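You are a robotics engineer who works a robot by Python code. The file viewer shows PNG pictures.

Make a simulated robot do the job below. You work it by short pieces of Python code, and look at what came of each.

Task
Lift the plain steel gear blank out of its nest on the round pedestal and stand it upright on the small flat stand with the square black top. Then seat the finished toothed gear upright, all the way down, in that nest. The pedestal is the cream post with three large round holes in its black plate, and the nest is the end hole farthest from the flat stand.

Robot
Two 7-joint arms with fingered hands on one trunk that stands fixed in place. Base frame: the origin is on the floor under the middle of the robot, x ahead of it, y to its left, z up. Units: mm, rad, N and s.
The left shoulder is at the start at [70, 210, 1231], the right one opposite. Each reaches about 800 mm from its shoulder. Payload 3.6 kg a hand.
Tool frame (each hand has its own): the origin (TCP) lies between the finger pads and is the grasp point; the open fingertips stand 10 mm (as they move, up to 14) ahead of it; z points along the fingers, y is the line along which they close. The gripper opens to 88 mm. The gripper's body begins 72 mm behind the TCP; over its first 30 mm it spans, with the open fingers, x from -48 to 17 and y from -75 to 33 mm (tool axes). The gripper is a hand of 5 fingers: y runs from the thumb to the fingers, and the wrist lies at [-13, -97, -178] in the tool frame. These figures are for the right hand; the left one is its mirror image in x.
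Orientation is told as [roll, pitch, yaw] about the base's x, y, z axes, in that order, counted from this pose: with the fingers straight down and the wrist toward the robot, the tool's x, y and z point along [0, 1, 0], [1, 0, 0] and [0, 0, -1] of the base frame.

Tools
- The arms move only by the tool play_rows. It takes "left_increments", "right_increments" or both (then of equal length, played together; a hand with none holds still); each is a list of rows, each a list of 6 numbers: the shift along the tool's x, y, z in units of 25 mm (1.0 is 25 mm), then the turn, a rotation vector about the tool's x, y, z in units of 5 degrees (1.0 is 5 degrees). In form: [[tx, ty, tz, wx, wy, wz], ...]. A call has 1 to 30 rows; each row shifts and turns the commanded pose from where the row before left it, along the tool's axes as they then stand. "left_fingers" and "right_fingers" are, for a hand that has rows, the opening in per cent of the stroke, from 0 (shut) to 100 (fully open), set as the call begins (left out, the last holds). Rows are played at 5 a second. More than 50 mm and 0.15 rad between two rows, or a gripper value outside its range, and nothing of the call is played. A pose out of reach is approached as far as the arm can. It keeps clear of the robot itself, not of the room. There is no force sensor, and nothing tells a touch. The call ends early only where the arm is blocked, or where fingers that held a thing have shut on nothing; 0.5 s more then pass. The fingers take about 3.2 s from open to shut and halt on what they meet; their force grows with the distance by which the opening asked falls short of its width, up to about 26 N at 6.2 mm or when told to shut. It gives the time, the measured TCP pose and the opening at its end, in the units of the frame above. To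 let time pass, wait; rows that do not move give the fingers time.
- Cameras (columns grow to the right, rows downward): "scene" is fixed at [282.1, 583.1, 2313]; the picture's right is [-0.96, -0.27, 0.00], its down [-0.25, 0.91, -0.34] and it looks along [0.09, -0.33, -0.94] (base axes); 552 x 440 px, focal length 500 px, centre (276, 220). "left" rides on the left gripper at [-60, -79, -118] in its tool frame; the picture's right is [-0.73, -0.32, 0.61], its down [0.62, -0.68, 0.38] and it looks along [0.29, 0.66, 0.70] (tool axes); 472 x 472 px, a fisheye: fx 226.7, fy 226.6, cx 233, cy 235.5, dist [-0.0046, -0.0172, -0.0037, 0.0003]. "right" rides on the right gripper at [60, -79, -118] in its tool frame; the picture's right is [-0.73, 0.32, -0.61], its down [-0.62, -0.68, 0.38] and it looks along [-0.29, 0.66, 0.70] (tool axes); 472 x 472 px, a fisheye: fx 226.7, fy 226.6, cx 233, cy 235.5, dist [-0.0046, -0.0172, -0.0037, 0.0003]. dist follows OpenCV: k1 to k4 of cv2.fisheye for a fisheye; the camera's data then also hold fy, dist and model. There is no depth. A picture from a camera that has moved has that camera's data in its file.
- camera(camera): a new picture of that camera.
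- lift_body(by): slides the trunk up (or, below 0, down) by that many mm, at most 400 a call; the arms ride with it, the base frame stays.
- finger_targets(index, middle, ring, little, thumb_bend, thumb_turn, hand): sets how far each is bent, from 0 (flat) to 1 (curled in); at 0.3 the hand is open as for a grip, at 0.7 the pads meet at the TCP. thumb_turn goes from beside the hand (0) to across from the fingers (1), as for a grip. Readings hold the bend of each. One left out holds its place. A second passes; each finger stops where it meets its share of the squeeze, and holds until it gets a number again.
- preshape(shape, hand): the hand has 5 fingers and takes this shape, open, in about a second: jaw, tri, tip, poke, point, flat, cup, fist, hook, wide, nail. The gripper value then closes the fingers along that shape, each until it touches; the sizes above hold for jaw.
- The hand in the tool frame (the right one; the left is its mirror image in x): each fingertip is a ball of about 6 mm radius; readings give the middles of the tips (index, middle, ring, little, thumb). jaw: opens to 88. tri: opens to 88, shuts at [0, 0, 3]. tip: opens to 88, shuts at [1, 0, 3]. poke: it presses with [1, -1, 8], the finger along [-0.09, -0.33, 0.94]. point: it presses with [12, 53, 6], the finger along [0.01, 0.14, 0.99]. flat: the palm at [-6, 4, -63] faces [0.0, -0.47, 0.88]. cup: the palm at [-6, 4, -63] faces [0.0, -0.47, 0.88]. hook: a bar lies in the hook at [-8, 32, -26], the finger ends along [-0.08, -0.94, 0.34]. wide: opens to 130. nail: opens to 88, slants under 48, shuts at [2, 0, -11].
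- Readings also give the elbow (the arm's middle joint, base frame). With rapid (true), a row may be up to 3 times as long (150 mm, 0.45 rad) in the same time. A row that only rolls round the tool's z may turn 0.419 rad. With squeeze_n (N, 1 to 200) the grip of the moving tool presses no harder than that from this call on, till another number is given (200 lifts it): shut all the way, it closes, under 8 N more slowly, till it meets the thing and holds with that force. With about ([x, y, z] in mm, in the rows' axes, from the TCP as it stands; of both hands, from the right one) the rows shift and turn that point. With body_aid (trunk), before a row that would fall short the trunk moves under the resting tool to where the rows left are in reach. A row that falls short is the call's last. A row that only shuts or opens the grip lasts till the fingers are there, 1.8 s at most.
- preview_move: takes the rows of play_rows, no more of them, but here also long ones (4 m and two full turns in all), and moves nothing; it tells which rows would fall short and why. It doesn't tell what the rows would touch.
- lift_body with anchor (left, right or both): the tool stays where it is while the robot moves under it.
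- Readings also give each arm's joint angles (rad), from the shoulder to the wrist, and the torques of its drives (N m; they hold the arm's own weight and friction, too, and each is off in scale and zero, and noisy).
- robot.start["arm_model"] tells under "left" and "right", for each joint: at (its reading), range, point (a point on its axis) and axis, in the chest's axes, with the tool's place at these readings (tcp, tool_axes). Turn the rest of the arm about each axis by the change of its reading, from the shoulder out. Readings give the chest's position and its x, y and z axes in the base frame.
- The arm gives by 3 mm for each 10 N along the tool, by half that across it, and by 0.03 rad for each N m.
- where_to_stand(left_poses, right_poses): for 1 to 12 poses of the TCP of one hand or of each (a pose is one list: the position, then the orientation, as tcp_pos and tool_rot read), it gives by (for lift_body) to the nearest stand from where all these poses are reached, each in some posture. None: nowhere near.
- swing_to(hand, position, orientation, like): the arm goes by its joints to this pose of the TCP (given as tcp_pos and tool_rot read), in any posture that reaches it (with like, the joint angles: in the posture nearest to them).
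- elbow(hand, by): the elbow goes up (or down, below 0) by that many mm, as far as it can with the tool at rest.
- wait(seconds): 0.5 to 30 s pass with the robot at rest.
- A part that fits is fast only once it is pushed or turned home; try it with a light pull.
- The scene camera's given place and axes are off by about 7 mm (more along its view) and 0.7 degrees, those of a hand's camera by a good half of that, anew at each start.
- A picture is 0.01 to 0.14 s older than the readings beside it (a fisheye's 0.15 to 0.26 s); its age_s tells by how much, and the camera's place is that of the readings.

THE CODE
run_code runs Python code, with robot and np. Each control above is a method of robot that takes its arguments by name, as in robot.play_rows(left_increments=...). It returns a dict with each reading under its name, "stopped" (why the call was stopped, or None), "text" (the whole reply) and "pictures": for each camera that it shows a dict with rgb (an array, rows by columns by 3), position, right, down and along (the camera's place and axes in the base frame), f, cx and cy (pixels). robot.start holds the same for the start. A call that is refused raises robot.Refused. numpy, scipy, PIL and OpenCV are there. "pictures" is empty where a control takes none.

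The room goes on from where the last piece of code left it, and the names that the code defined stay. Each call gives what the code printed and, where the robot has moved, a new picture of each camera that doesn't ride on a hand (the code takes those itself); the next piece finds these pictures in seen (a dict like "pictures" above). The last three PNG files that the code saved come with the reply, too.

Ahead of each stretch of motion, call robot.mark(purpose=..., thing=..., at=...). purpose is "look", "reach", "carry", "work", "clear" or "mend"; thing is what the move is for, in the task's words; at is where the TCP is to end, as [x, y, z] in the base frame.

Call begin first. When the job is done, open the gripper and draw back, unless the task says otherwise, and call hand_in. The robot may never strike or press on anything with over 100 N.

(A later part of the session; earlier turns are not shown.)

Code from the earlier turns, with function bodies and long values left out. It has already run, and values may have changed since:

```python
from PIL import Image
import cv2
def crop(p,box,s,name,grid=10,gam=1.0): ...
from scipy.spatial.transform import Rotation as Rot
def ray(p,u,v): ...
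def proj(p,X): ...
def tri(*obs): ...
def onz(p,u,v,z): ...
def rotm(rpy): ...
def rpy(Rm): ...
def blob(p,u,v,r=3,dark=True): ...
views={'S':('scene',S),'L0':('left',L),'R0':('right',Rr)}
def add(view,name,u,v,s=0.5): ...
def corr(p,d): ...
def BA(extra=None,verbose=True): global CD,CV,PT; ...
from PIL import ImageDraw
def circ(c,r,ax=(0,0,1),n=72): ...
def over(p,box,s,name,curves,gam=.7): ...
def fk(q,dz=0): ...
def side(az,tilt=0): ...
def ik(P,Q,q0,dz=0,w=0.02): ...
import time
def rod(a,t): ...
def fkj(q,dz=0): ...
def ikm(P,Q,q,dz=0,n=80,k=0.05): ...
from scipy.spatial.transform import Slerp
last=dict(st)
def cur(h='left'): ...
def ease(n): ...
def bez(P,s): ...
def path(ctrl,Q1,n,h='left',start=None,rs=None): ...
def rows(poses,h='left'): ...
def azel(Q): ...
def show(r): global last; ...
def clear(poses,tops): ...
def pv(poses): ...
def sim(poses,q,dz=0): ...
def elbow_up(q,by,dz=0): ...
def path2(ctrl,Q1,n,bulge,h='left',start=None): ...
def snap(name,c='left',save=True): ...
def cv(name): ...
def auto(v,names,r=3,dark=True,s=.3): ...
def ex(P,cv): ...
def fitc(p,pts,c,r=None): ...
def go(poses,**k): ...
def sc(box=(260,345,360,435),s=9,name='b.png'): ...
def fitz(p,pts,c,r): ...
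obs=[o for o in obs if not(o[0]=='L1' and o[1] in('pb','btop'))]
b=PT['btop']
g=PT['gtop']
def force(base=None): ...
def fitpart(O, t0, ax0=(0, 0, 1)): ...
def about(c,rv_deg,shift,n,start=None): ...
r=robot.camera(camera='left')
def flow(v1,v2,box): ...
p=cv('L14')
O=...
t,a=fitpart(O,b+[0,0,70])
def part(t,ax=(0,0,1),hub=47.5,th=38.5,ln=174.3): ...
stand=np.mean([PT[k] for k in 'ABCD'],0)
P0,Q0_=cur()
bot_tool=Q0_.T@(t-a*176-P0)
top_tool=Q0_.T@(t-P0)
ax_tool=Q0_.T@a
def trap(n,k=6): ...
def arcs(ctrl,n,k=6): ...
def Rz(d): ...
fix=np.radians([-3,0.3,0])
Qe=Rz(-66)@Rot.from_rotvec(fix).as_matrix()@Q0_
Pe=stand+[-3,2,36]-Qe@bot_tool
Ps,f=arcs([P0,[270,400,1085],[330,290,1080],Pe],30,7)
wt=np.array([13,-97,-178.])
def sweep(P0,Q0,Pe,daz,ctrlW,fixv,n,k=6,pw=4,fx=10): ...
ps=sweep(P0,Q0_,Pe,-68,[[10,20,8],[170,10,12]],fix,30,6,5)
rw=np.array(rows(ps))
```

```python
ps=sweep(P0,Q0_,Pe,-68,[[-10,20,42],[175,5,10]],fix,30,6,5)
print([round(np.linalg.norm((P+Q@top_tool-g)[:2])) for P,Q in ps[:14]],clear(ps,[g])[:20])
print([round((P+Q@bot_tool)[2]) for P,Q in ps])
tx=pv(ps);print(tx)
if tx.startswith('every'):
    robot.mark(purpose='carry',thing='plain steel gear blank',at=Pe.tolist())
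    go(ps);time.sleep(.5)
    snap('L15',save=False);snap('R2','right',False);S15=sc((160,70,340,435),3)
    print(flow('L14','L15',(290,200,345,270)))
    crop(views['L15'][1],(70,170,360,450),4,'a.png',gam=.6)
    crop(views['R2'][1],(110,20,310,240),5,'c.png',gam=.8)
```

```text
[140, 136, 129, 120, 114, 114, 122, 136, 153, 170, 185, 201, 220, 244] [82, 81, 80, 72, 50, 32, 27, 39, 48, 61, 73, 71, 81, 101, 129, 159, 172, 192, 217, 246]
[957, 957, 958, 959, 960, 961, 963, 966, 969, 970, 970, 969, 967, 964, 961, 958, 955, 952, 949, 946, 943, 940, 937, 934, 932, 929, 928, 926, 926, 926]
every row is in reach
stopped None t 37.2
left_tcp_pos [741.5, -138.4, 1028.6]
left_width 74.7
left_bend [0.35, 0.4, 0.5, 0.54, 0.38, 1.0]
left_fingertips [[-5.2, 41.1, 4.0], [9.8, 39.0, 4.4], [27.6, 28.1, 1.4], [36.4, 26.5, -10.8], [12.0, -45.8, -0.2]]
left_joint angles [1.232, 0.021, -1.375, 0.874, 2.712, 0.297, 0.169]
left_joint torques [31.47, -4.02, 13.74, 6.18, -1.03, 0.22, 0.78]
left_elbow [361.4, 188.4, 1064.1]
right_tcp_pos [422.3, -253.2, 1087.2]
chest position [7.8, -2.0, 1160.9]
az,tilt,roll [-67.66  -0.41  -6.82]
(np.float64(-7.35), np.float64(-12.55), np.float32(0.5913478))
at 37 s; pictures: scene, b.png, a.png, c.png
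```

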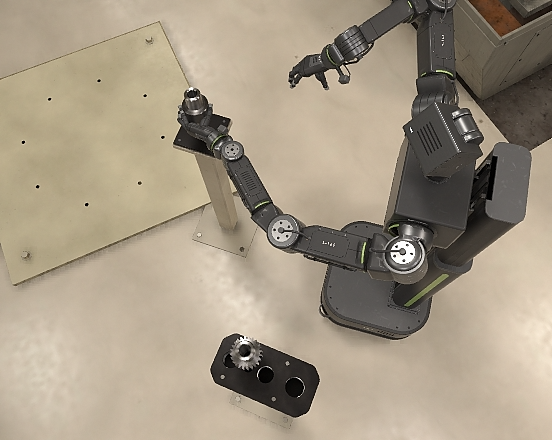

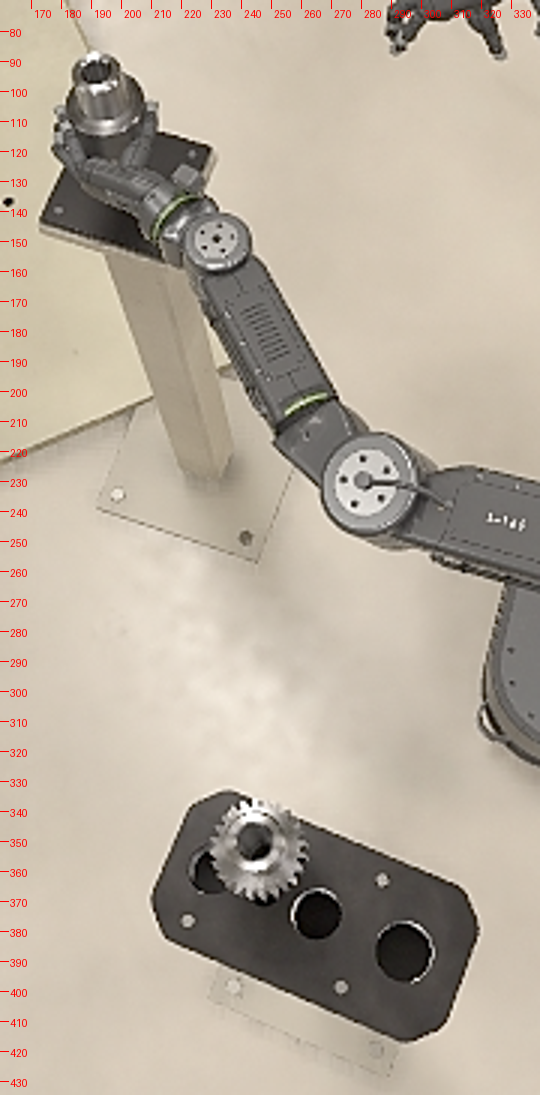

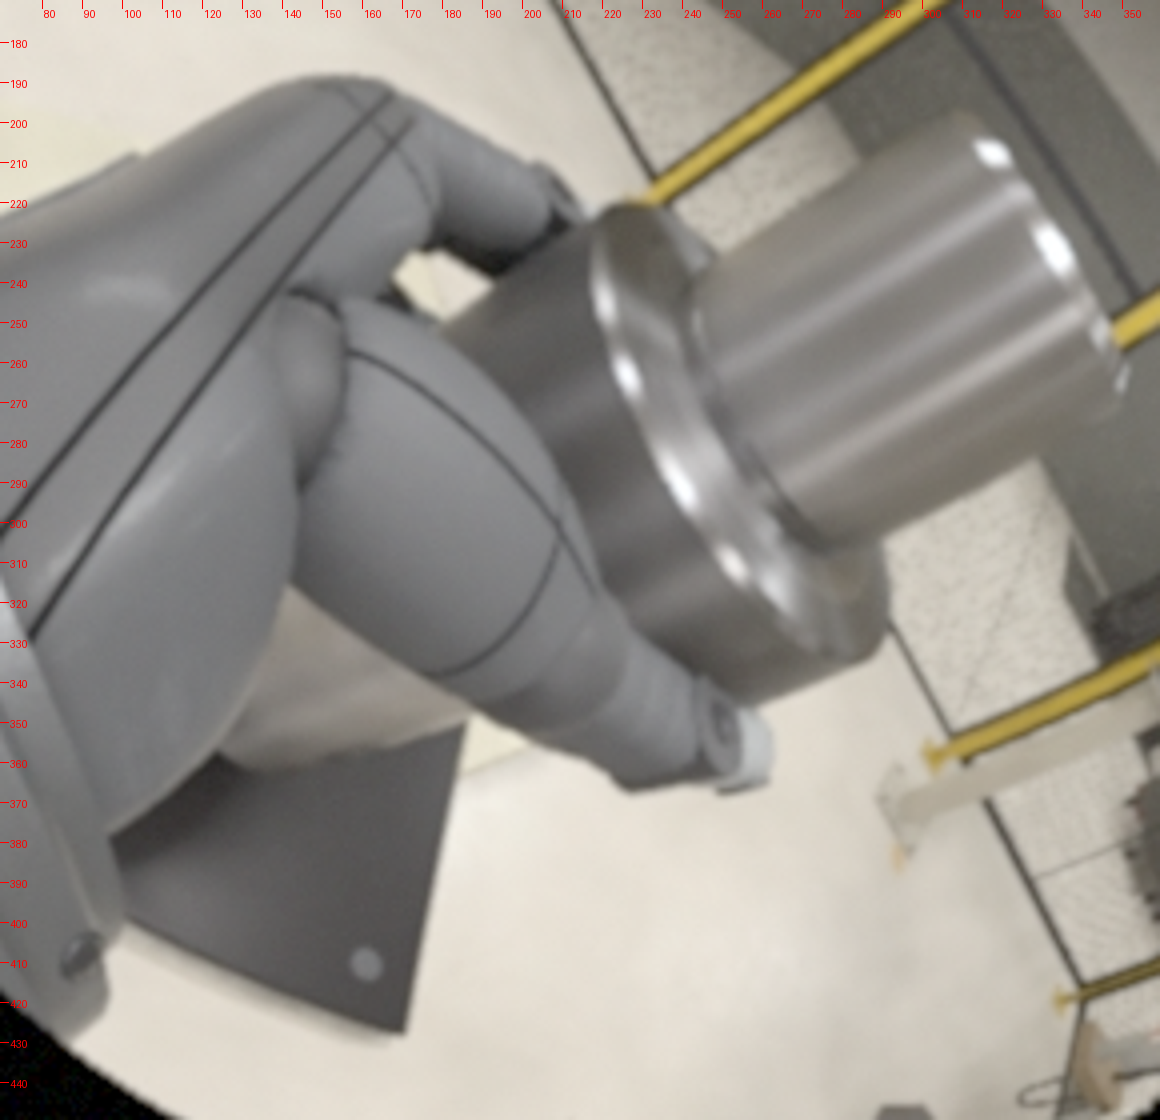

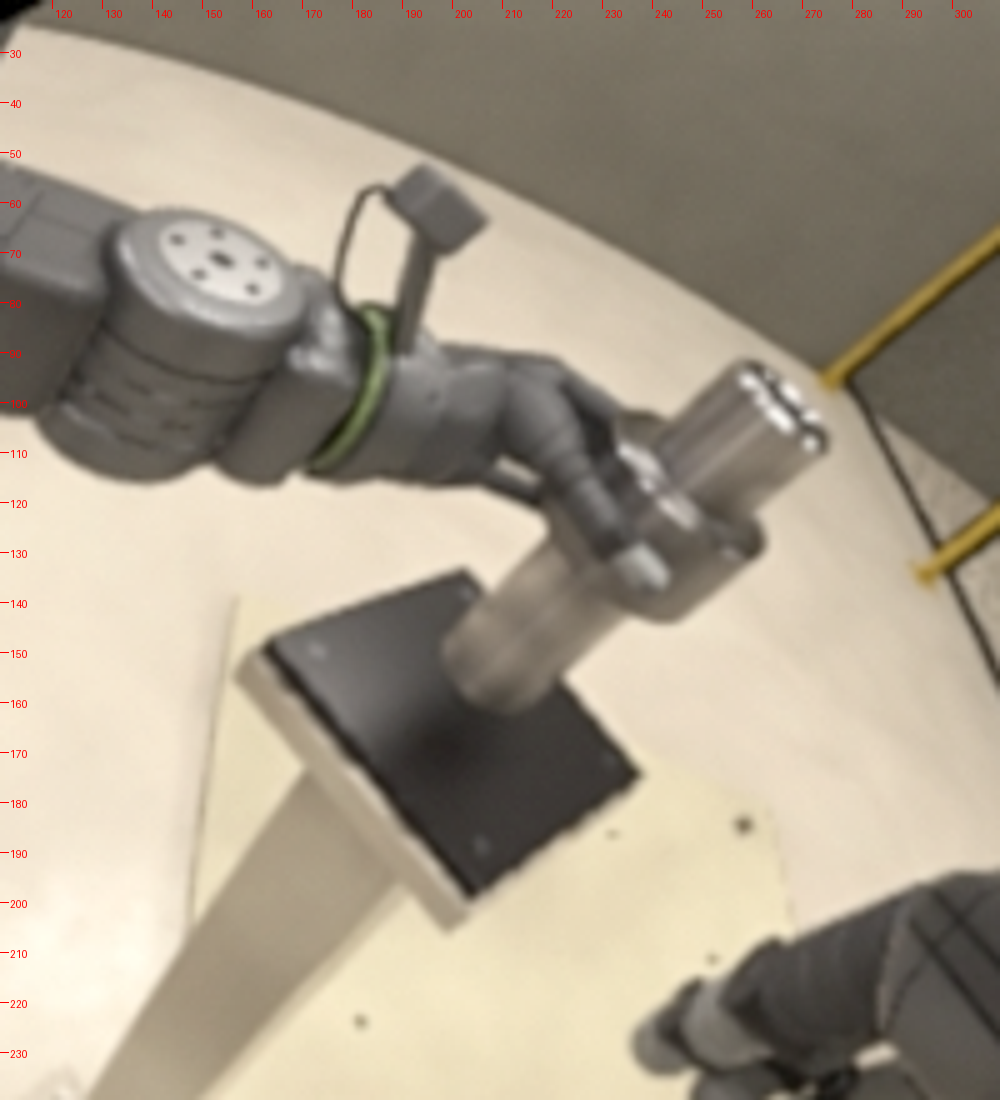

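```python
for n,uv in zip('ABCD',[(202.8,133),(163.3,147.8),(204.5,198.5),(238,174)]):add('R2',n,*uv,.6)
auto('R2',['h2','h3','h4','h6'])
add('L15','C',170.7,428,.7)
for v in ['L6','L9','L11','L14']: auto(v,['h1','h8','h7'] if v!='L14' else [])
add('L6','pb',211.8,391.8,.6);add('L9','pb',229,384,.6);add('L11','pb',210.7,390.6,.6);add('L14','pb',170,400,.5);add('L14','mid',193.5,364.5,.6)
BA(ex,False);print(CD,{k:PT[k] for k in['btop','gtop','mid','pa','pb','pc','A','C']})
P1,Q1=cur();p=cv('L15');pr_=cv('R2')
O=[(p,'side',22.8,[(306,197.5),(285,211),(250,232.5),(349,272),(325,286),(296,301.5)]),(p,'side',39.3,[(216,225),(193,240),(180,249),(284,335),(256,346.5)]),(p,'side',22.5,[(185,350),(165,356),(153,359.5)]),
   (p,'circ',(0,20),[(324,211),(335,229),(346,251)]),(CV['S'],'ctr',0,[(191,92.7)]),(pr_,'ctr',0,[(266.3,100.3)]),(pr_,'side',22.5,[(202,142),(217,129),(222,155),(232,146),(243,104),(256,93),(273,111.5),(261,121)])]
t,a=fitpart(O,P1+Q1@top_tool,Q1@ax_tool);print(P1+Q1@top_tool,np.degrees(Q1@ax_tool))
def part(t,ax=(0,0,1),hub=49.5,th=36.5,ln=174.3):
    ax=np.array(ax,float);return [circ(t-ax*2.5,22.8,ax),circ(t-ax*45,22.8,ax),circ(t-ax*hub,39.3,ax),circ(t-ax*(hub+th),39.3,ax),circ(t-ax*(ln-2),22.3,ax)]
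over(p,(100,170,360,440),4,'a.png',part(t,a)+[np.array([PT[k] for k in 'ABCD'])],gam=.6)
over(pr_,(150,80,290,210),7,'c.png',part(t,a)+[np.array([PT[k] for k in 'ABCD'])],gam=.8)
def scam(p): q=dict(CV['S']);q['rgb']=p['rgb'];return q
over(scam(S15),(165,78,240,160),10,'b.png',part(t,a))
```

```text
R2 h2 [181.97 224.28] (np.float64(181.7), np.float64(223.9))
R2 h3 [209.   256.76] (np.float64(208.6), np.float64(256.42))
R2 h4 [241.32 261.54] (np.float64(240.9), np.float64(261.2))
R2 h6 [252.53 211.87] (np.float64(256.03), np.float64(216.46))
L6 h1 [262.41 462.49] (np.float64(262.25), np.float64(462.45))
L6 h8 [282.3  451.38] (np.float64(282.09), np.float64(451.41))
L6 h7 [299.96 460.41] (np.float64(299.75), np.float64(460.62))
L9 h1 [263.41 463.41] (np.float64(263.52), np.float64(463.51))
L9 h8 [283.16 452.16] (np.float64(283.24), np.float64(452.49))
L9 h7 [300.76 461.19] (np.float64(300.93), np.float64(461.47))
L11 h1 [260.2  464.63] (np.float64(260.05), np.float64(464.38))
L11 h8 [280.19 453.55] (np.float64(280.03), np.float64(453.28))
L11 h7 [297.94 462.56] (np.float64(297.75), np.float64(462.19))
[[ 0.22  2.53 -0.94 -0.25 -0.39  0.3 ]
 [-1.75 -2.81  6.93 -0.03  0.28 -0.11]
 [ 3.26 -0.08 -2.72 -0.4   0.28 -0.43]] {'btop': array([ 253.62,  546.77, 1062.25]), 'gtop': array([ 390.55,  504.96, 1111.12]), 'mid': array([335.66, 535.59, 935.4 ]), 'pa': array([298.82, 590.25, 935.86]), 'pb': array([287.4 , 494.21, 935.76]), 'pc': array([431.7 , 476.58, 936.28]), 'A': array([816.68, -70.87, 890.32]), 'C': array([ 662.98, -201.91,  890.22])}
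top [ 739.86 -137.61 1097.06] lean deg [ 2.64 -2.77] bottom [ 731.83 -129.18  923.15] res [ 2.4  2.6  3.6  3.1  2.7  2.3  0.9  1.9  2.2 -0.9 -1.3  1.8  0.6  0.  -1.5 -0.8  0.1  0.   1.4  1.6 -5.5  0.  -1.6  2.5  2.3 -1.3 -1.6  2.1  2. ]
[ 737.   -136.15 1097.87] [-0.43 -0.21 57.29]
at 37 s; pictures: a.png, c.png, b.png
```

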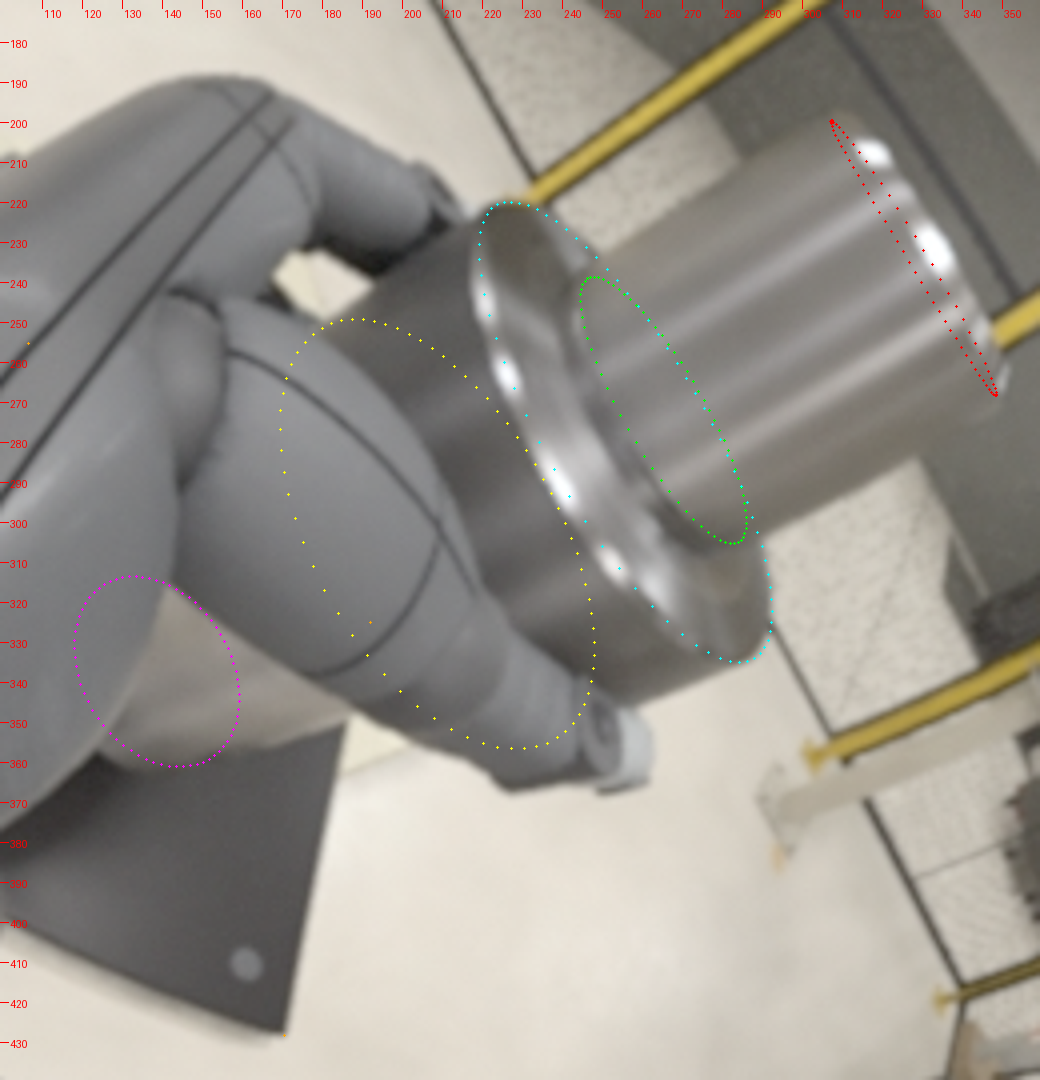

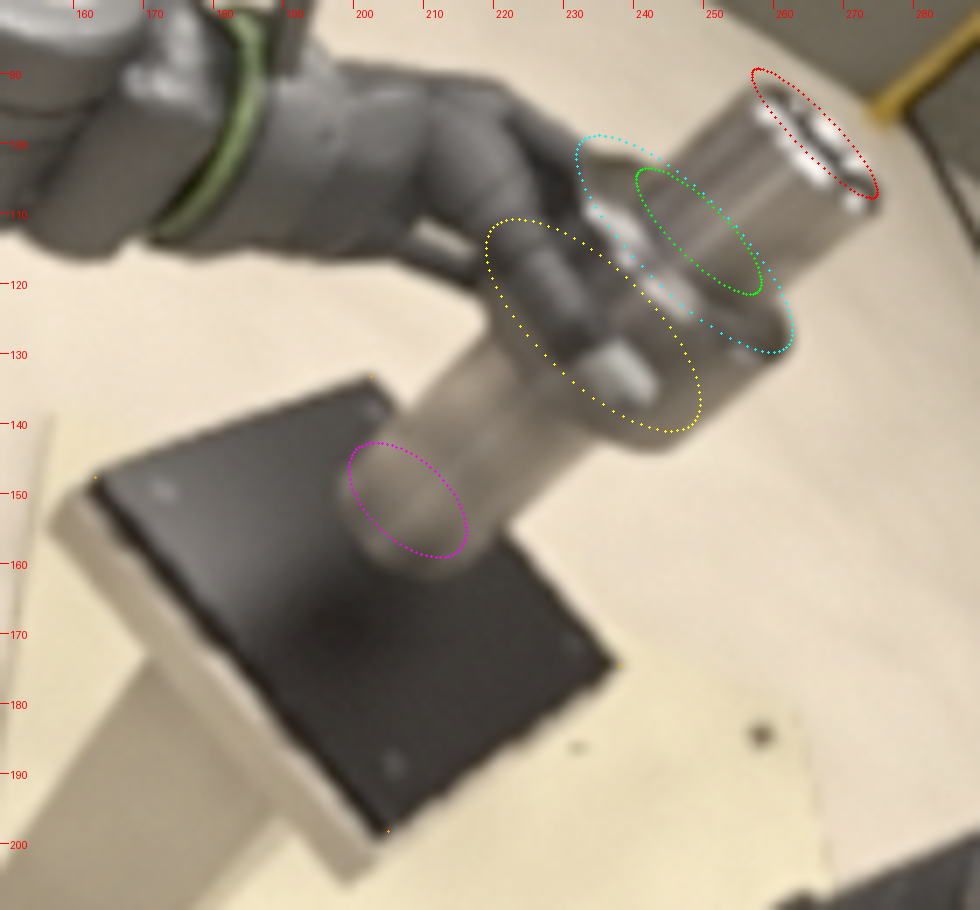

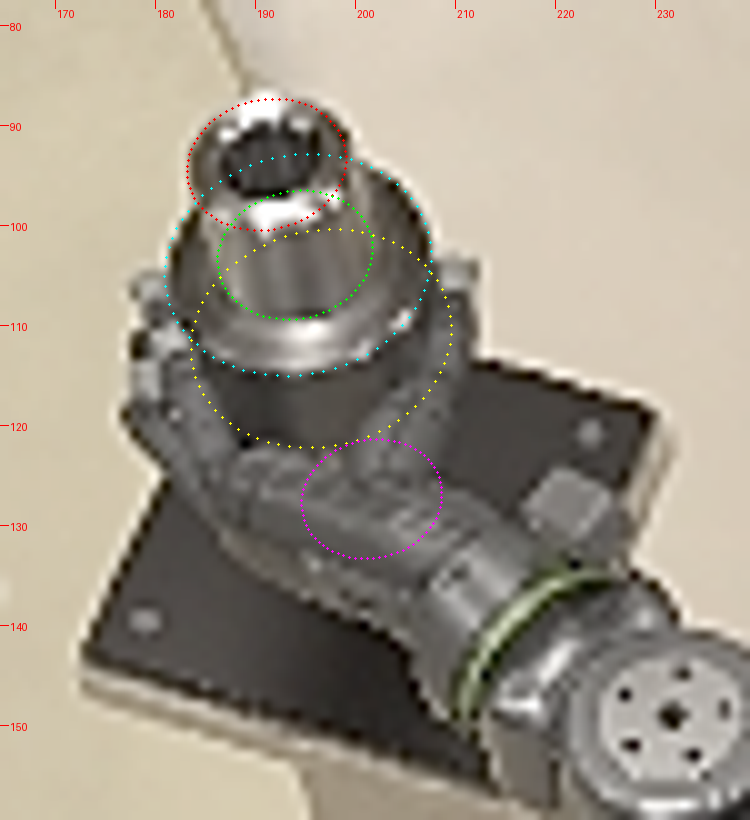

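```python
obs=[o for o in obs if not(o[0]=='R2' and o[1]=='h6')];add('R2','h6',252.2,211.4,.4)
BA(ex,False);print(CD,{k:PT[k] for k in['btop','gtop','mid','pa','pb','pc','A','C']})
def unwrap(p,t,a,s=4,h0=-10,h1=195,w=46,gam=.7,lab=''):
    a=np.array(a,float);o=p['position'];d=(o-t)-((o-t)@a)*a;D=np.linalg.norm(d);e1=d/D;e2=np.cross(a,e1)
    H,Rr_=np.mgrid[h0:h1:1/s,-w:w:1/s]
    X=t-H[...,None]*a+(Rr_**2/D)[...,None]*e1+(Rr_*np.sqrt(1-Rr_**2/D**2))[...,None]*e2
    uv=proj(p,X.reshape(-1,3)).reshape(H.shape+(2,)).astype(np.float32)
    im=cv2.remap(p['rgb'],uv[...,0],uv[...,1],cv2.INTER_CUBIC);im=Image.fromarray((255*(im/255)**gam).astype(np.uint8));dr=ImageDraw.Draw(im)
    for h in range(0,h1,5):
        for r in(-40,-25,-20,0,20,25,40): dr.point([((r+w)*s,(h-h0)*s),((r+w)*s,(h-h0)*s+1)],fill='red')
        if h%20==0: dr.text((0,(h-h0)*s-5),str(h),fill='blue')
    dr.text((30,0),lab+' right=%s'%e2.round(2),fill='blue');return np.array(im)
b=PT['btop'];g=PT['gtop'];up=(0,0,1)
Image.fromarray(np.hstack([unwrap(cv(v),g,up,lab=v) for v in['L1','L3','L9','L14']])).save('a.png')
tt=tri((CV['S'],191,92.7),(cv('R2'),266.3,100.3))[0];print(tt)
Image.fromarray(np.hstack([unwrap(cv('L7'),b,up,lab='L7'),unwrap(cv('L15'),tt,up,lab='L15'),unwrap(cv('R2'),tt,up,lab='R2'),unwrap(scam(S15),tt,up,lab='S')])).save('b.png')
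crop(S15,(215,330,320,410),10,'c.png',gam=.6)
```

```text
[[-0.2   2.44 -1.68 -0.24 -0.37  0.28]
 [-1.76 -2.88  6.93 -0.04  0.27 -0.09]
 [ 2.51 -0.36 -3.27 -0.48  0.34 -0.35]] {'btop': array([ 253.59,  546.82, 1062.24]), 'gtop': array([ 390.61,  505.  , 1111.05]), 'mid': array([335.63, 535.65, 935.3 ]), 'pa': array([298.77, 590.34, 935.77]), 'pb': array([287.35, 494.27, 935.67]), 'pc': array([431.69, 476.61, 936.14]), 'A': array([817.18, -71.29, 889.88]), 'C': array([ 663.06, -202.11,  889.79])}
[ 742.1 -141.5 1092.4]
at 37 s; pictures: a.png, b.png, c.png
```

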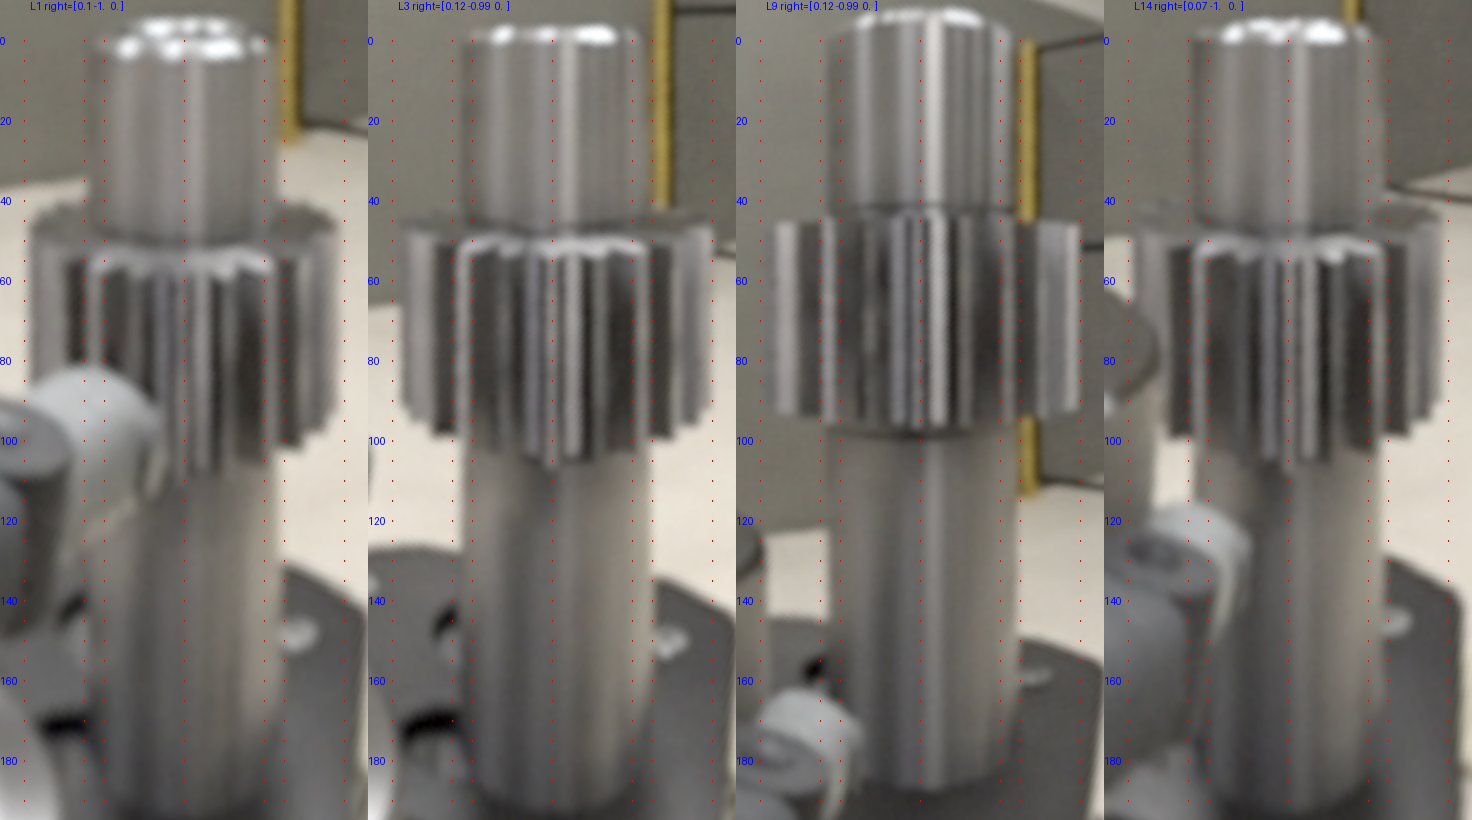

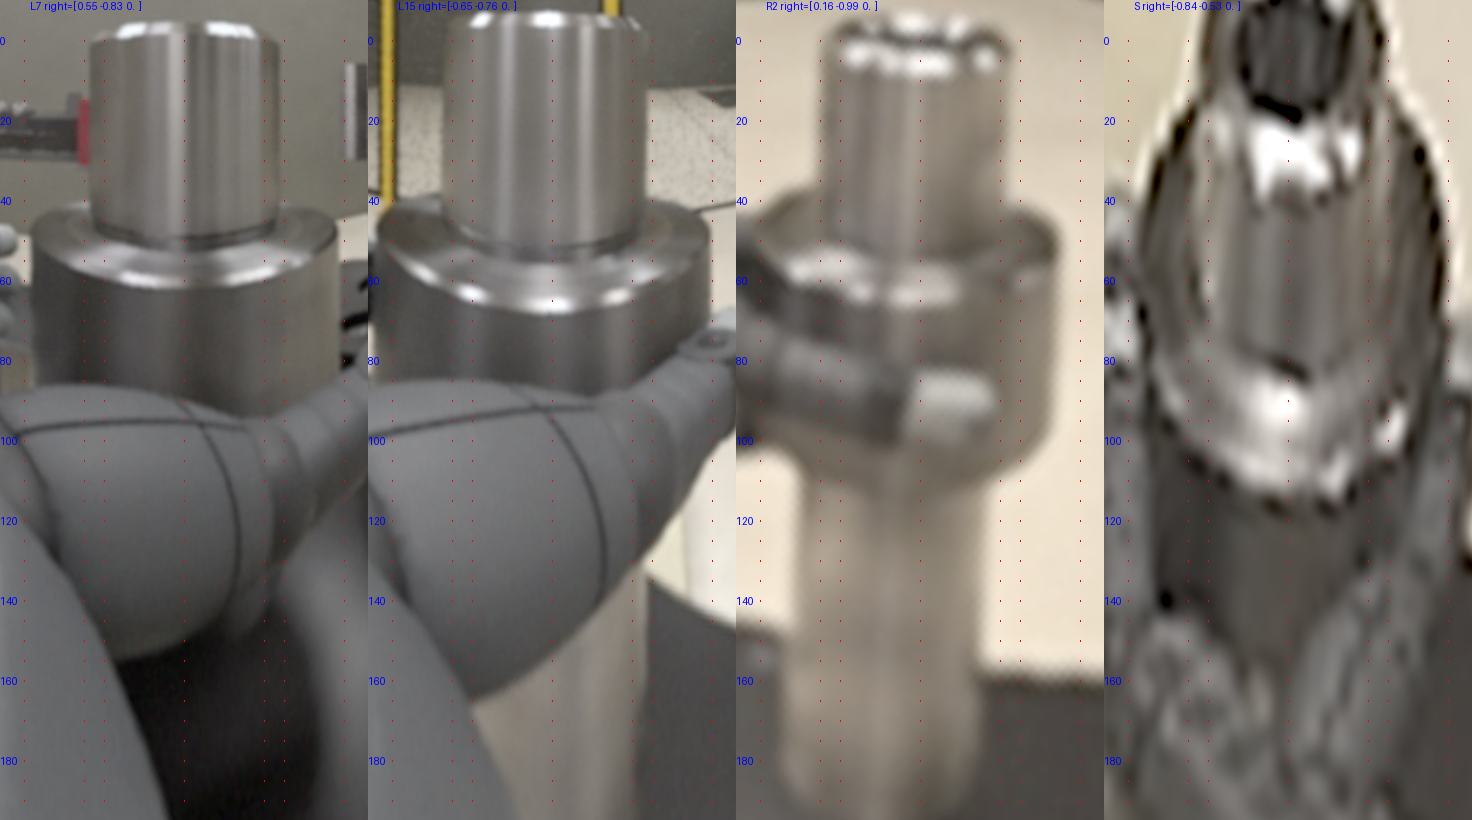

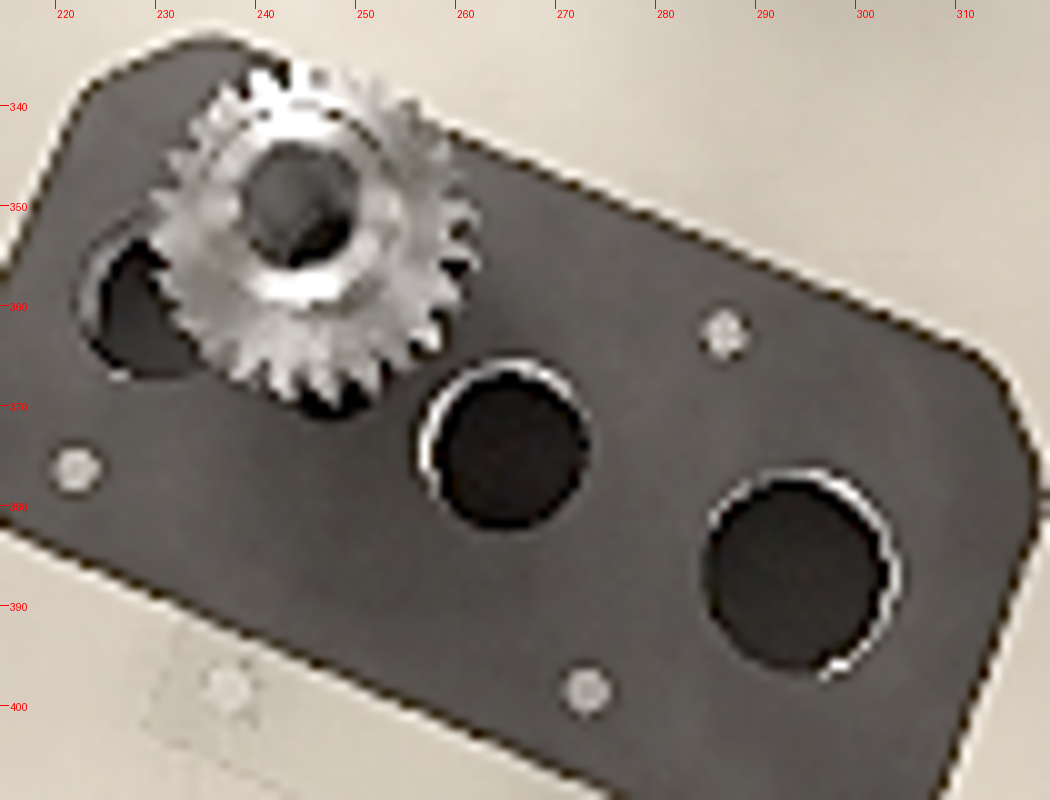

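```python
tq_load=np.array(last['left_joint torques'])
a=np.array([np.radians(2.1),np.radians(-2.6),1]);a/=np.linalg.norm(a)
rv=np.degrees(np.cross(a,[0,0,1]));print(rv)
c=np.array([738,-138,1095])-a*175
P1,Q1=cur();ax_tool=Q1.T@a;print(ax_tool)
ps=about(c,rv,[4,-4,-23],8)
ps+=[(ps[-1][0]-[0,0,2*i],ps[-1][1]) for i in range(1,7)]
print(pv(ps))
robot.mark(purpose='carry',thing='plain steel gear blank',at=ps[-1][0].tolist())
go(ps);print(force(tq_load));time.sleep(.5)
snap('L16',save=False);snap('R3','right',False);S16=sc((165,78,240,160),8)
crop(views['L16'][1],(70,170,360,450),3,'a.png',gam=.6)
crop(views['R3'][1],(140,70,300,220),6,'c.png',gam=.8)
```

```text
[-2.6 -2.1  0. ]
[-0.99 -0.1   0.06]
every row is in reach
stopped None t 40.5
left_tcp_pos [741.3, -137.6, 1002.9]
left_width 74.7
left_bend [0.35, 0.4, 0.51, 0.54, 0.38, 1.0]
left_fingertips [[-6.0, 42.6, 5.1], [9.2, 39.2, 4.5], [25.8, 27.7, 0.0], [34.2, 26.1, -10.3], [9.2, -46.8, 0.3]]
left_joint angles [1.168, -0.054, -1.346, 0.702, 2.07, 0.253, 0.754]
left_joint torques [18.01, -4.72, 4.29, 3.7, -0.07, 0.49, 0.44]
left_elbow [353.9, 165.5, 1048.3]
right_tcp_pos [421.7, -252.5, 1087.9]
chest position [3.5, -2.0, 1162.1]
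az,tilt,roll [-67.9   -3.43  -5.39]
[-17.84  13.75 -13.27]
at 41 s; pictures: scene, b.png, a.png, c.png
```

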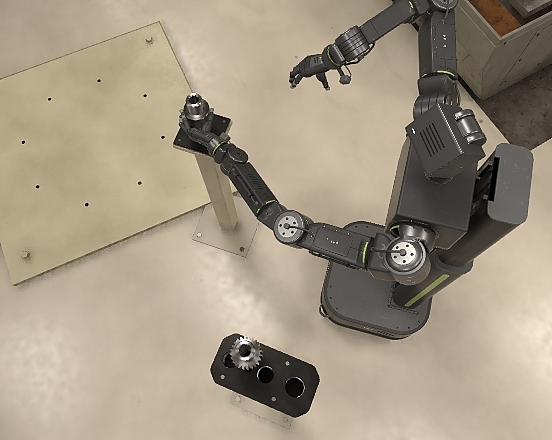

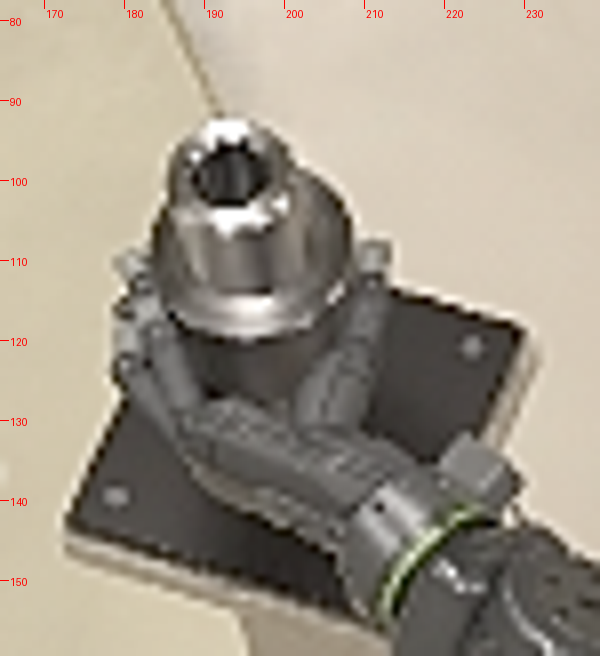

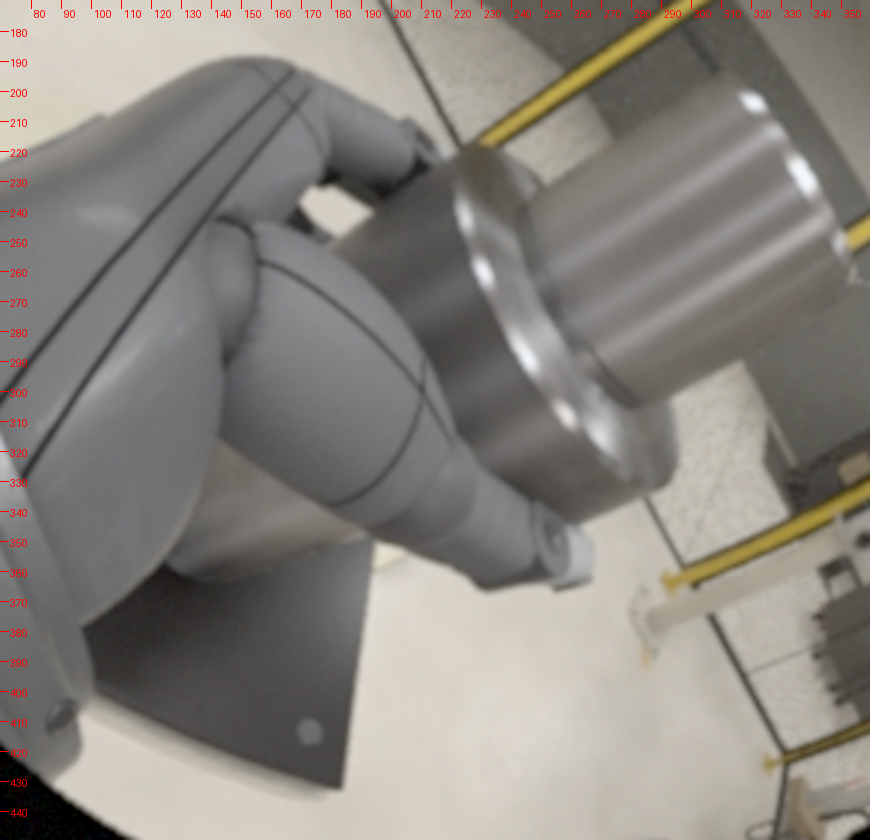

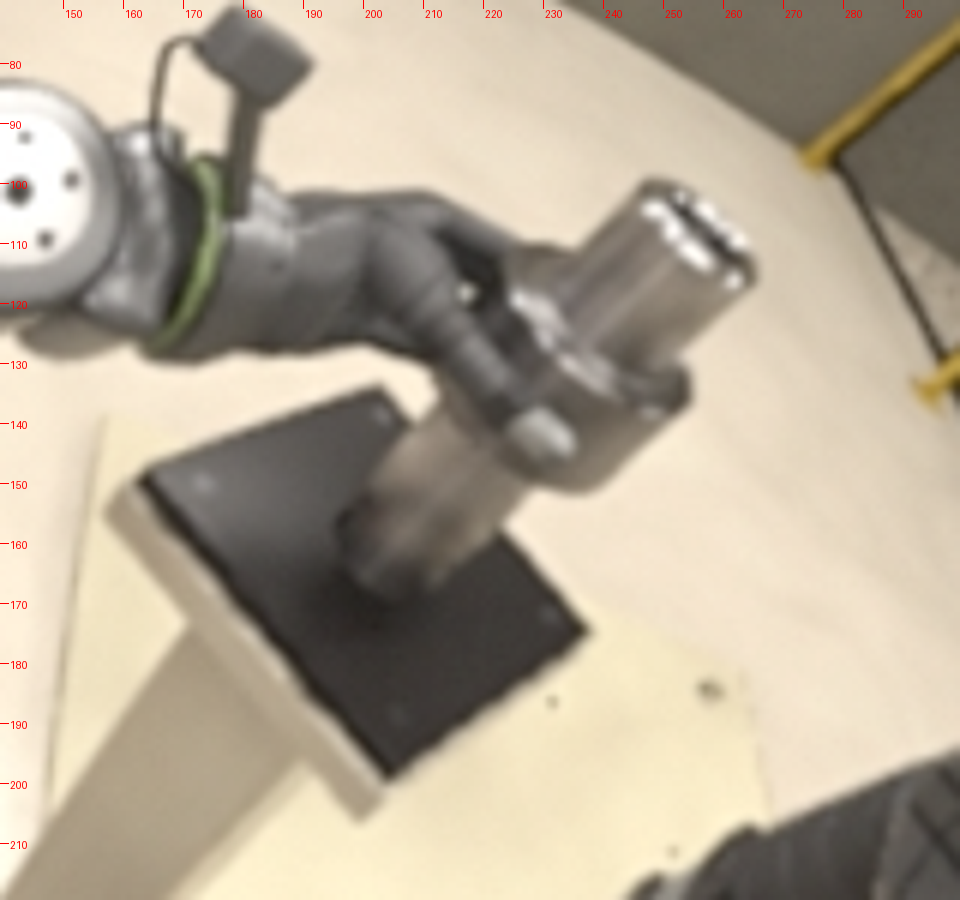

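```python
tt=tri((CV['S'],193.2,99.3),(cv('R3'),256,108.3));print(tt);tt=tt[0]
Image.fromarray(np.hstack([unwrap(cv('L16'),tt,up,lab='L16',h1=215),unwrap(cv('R3'),tt,up,lab='R3',h1=215),unwrap(scam(S16),tt,up,lab='S',h1=215)])).save('b.png')
p,Rm,pts,J=fkj(np.array(last['left_joint angles']));print(J[:3]/1000)
```

```text
(array([ 738.9, -138.3, 1067.8]), [np.float64(0.4), np.float64(0.4)])
[[ 0.16  0.32  0.13 -0.26  0.03  0.09  0.01]
 [-0.    0.68  0.12 -0.36  0.04  0.13  0.01]
 [ 0.67 -0.14  0.28  0.2  -0.01  0.12  0.03]]
at 41 s; pictures: b.png
```

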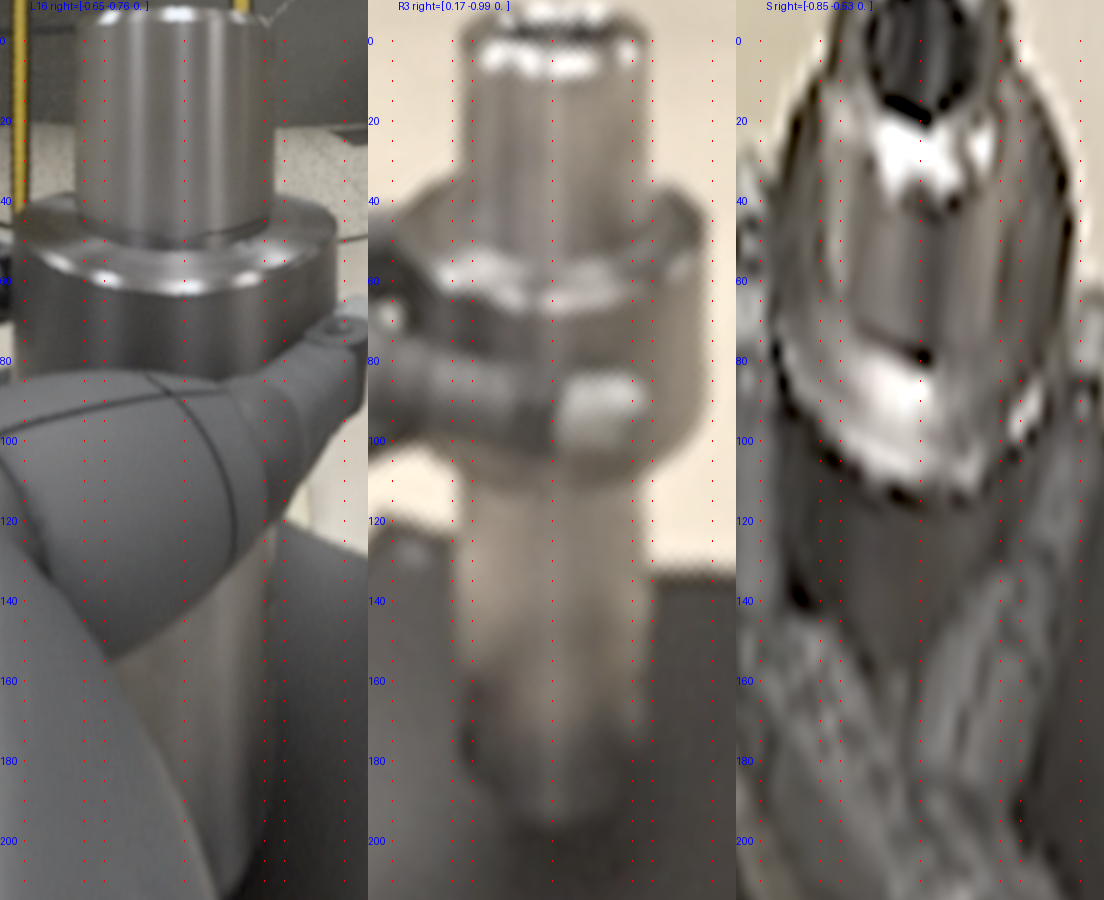

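```python
P1,Q1=cur()
go([(P1-[0,0,1.5],Q1),(P1-[0,0,3],Q1)])
P1,Q1=cur()
robot.mark(purpose='clear',thing='plain steel gear blank',at=P1.tolist())
go([(P1,Q1)]*8,left_fingers=100);time.sleep(.5)
snap('L17',save=False);snap('R4','right',False);S17=sc((165,78,240,160),8)
crop(views['L17'][1],(70,150,380,450),3,'a.png',gam=.6)
crop(views['R4'][1],(140,70,300,220),6,'c.png',gam=.8)
```

```text
stopped None t 41.3
left_tcp_pos [741.3, -136.1, 1002.6]
left_width 74.7
left_bend [0.35, 0.4, 0.51, 0.54, 0.38, 1.0]
left_fingertips [[-7.2, 42.7, 4.8], [7.2, 38.9, 4.7], [25.8, 27.7, 0.0], [34.4, 25.1, -10.2], [6.8, -46.0, 1.3]]
left_joint angles [1.19, -0.049, -1.417, 0.703, 2.079, 0.279, 0.81]
left_joint torques [13.91, -4.33, 2.4, 3.45, 0.05, -0.34, 0.38]
left_elbow [356.7, 168.3, 1050.6]
right_tcp_pos [422.2, -252.6, 1087.7]
chest position [3.8, -2.1, 1161.8]
az,tilt,roll [-67.91  -3.55  -5.04]
stopped None t 44.5
left_tcp_pos [738.8, -138.7, 994.3]
left_width 129.1
left_bend [0.13, 0.15, 0.12, 0.0, 0.0, 1.0]
left_fingertips [[-4.7, 71.0, -12.2], [8.7, 71.5, -10.4], [24.0, 70.6, -13.7], [37.5, 65.8, -31.3], [-0.1, -71.2, -12.6]]
left_joint angles [1.175, -0.063, -1.405, 0.672, 2.016, 0.269, 0.871]
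left_joint torques [14.98, -1.8, 3.16, 1.44, -0.24, 0.4, 0.01]
left_elbow [355.0, 160.7, 1048.4]
right_tcp_pos [421.7, -252.6, 1088.3]
chest position [3.2, -3.2, 1161.6]
az,tilt,roll [-67.88  -3.37  -5.9 ]
at 44 s; pictures: scene, b.png, a.png, c.png
```

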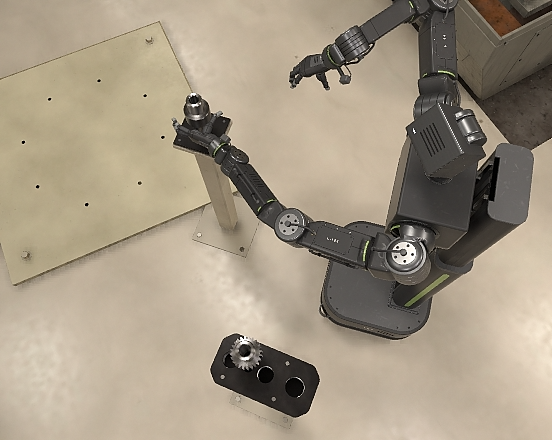

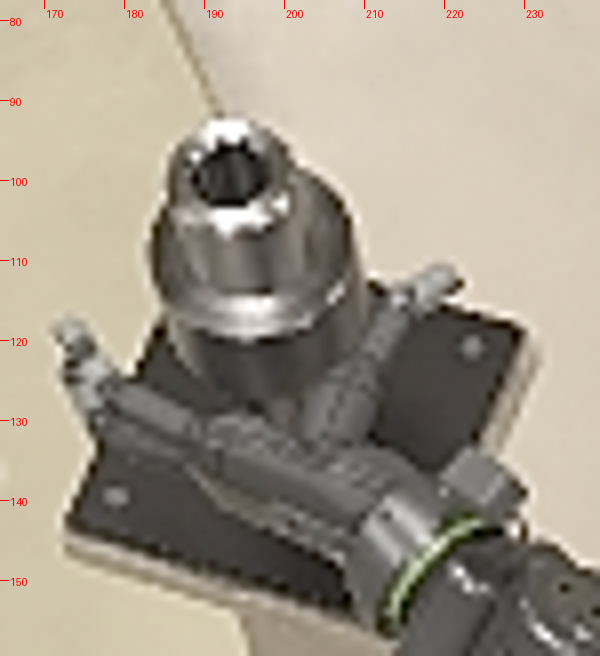

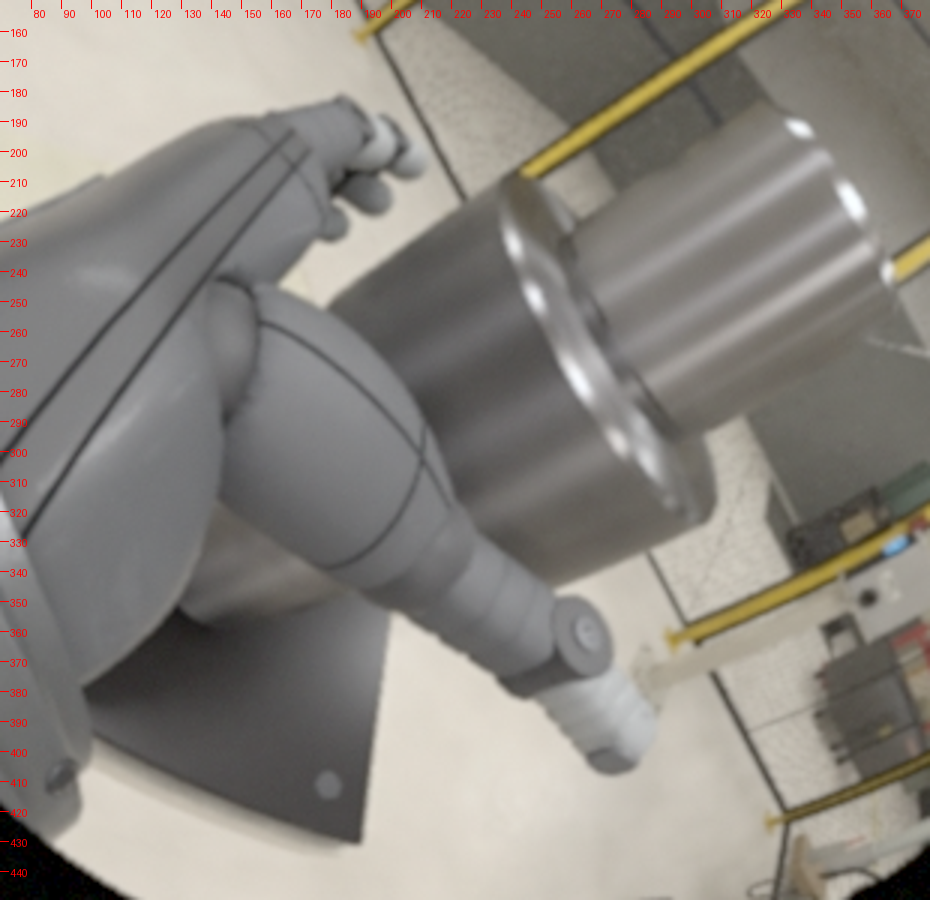

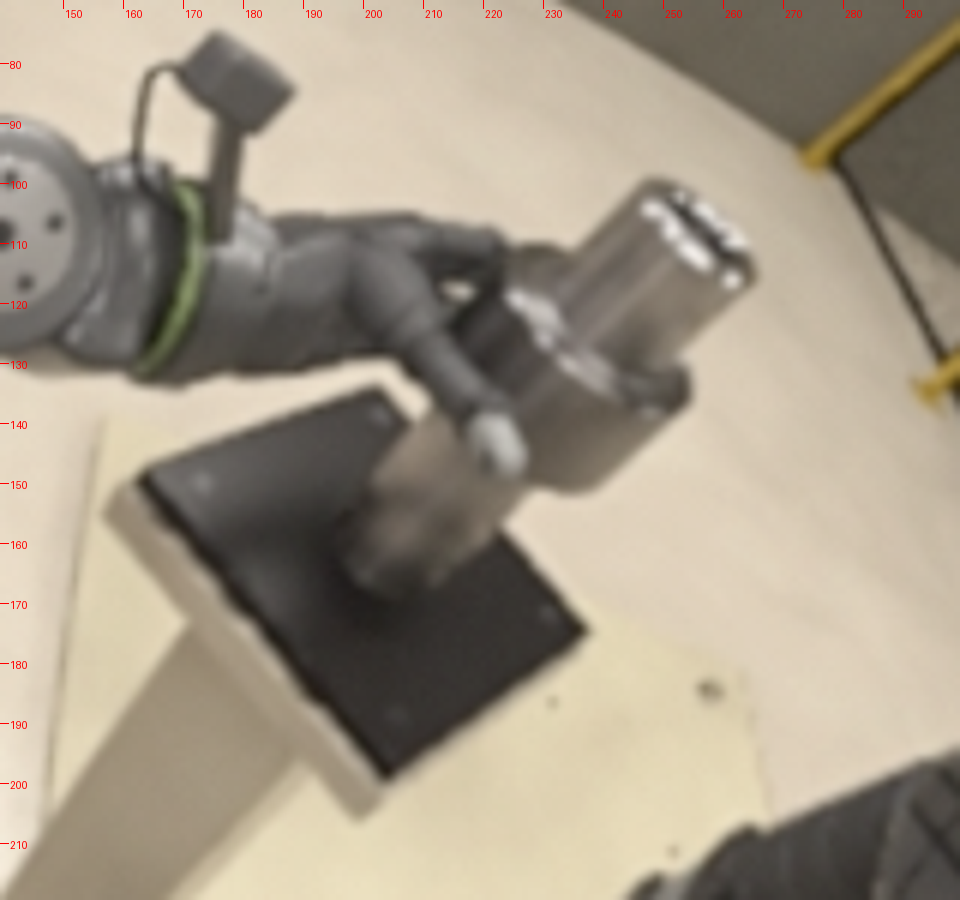

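```python
blank_top=tt.copy()
def seg(a,b,n=6): return [np.array(a)+(np.array(b)-a)*s for s in np.linspace(0,1,n)]
wide2=np.array(seg((71,-11),(64,-38))+seg((64,-38),(28,-66))+seg((28,-66),(-10,-75))+seg((-20,-70),(-54,-27))+seg((-54,-27),(-71,-12))+seg((28,-70),(30,-100))+seg((30,-100),(-55,-200)))
widepts=np.array([[x,y,z] for x in(0,38) for y,z in wide2])
def clr(ps,c): return [round(np.hypot(*((widepts@Q.T+P-c)[:,:2].T)).min()-38.3-8) for P,Q in ps]
P0,Q0_=cur()
azg=-15;Qg=side(azg);Pgear=np.array([g[0],g[1],1036])-Qg@np.array([0,1,-5.5]);print(Pgear)
Ppre=Pgear-Qg[:,2]*42
ctrl=[P0,P0+[-70,150,5],[420,230,1030],[250,330,1036],[285,530,1036],Ppre]
Ps,f=arcs(ctrl,30,5)
lev=Slerp([0,1],Rot.from_matrix([Q0_,side(-68)]))
sm=lambda x:(lambda u:u*u*(3-2*u))(np.clip(x,0,1))
ps=[(P,Rz((azg+68)*np.clip((s-.45)/.55,0,1)**2)@lev(sm((s-.08)*2.5)).as_matrix()) for P,s in zip(Ps,f)]
rw=np.array(rows(ps));print(np.linalg.norm(rw[:,:3],axis=1).max()*25,np.linalg.norm(rw[:,3:],axis=1).max()*5)
print(clr([cur()]+ps,blank_top)[:8],clr(ps+[(Pgear,Qg)],g)[14:]);print(pv(ps))
print(sim(ps+[(Pgear,Qg)],last['left_joint angles'],-70)[::3])
```

```text
[ 395.67  502.61 1036.  ]
32.43662825610887 6.19155
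[13, 14, 21, 28, 42, 63, 89, 116] [123, 111, 103, 94, 82, 68, 60, 37, 18, 1, 5, 23, 38, 41, 39, 38, 10]
every row is in reach
[[ 1.18 -0.06 -1.41  0.67  2.03  0.26  0.86]
 [ 1.19  0.21 -1.51  1.09  2.39  0.4   0.58]
 [ 1.19  0.55 -1.57  1.56  2.49  0.53  0.48]
 [ 1.15  0.86 -1.59  1.9   2.43  0.58  0.45]
 [ 1.08  1.18 -1.57  2.15  2.26  0.55  0.54]
 [ 0.97  1.52 -1.57  2.32  1.91  0.54  0.86]
 [ 0.9   1.85 -1.66  2.41  1.58  0.67  1.18]
 [ 0.83  2.1  -1.78  2.4   1.43  0.86  1.36]
 [ 0.85  2.23 -1.87  2.31  1.53  0.96  1.4 ]
 [ 0.92  2.15 -1.81  2.26  1.96  0.94  1.15]
 [ 0.95  2.01 -1.7   2.26  2.23  0.96  0.91]]
at 44 s; pictures: scene
```

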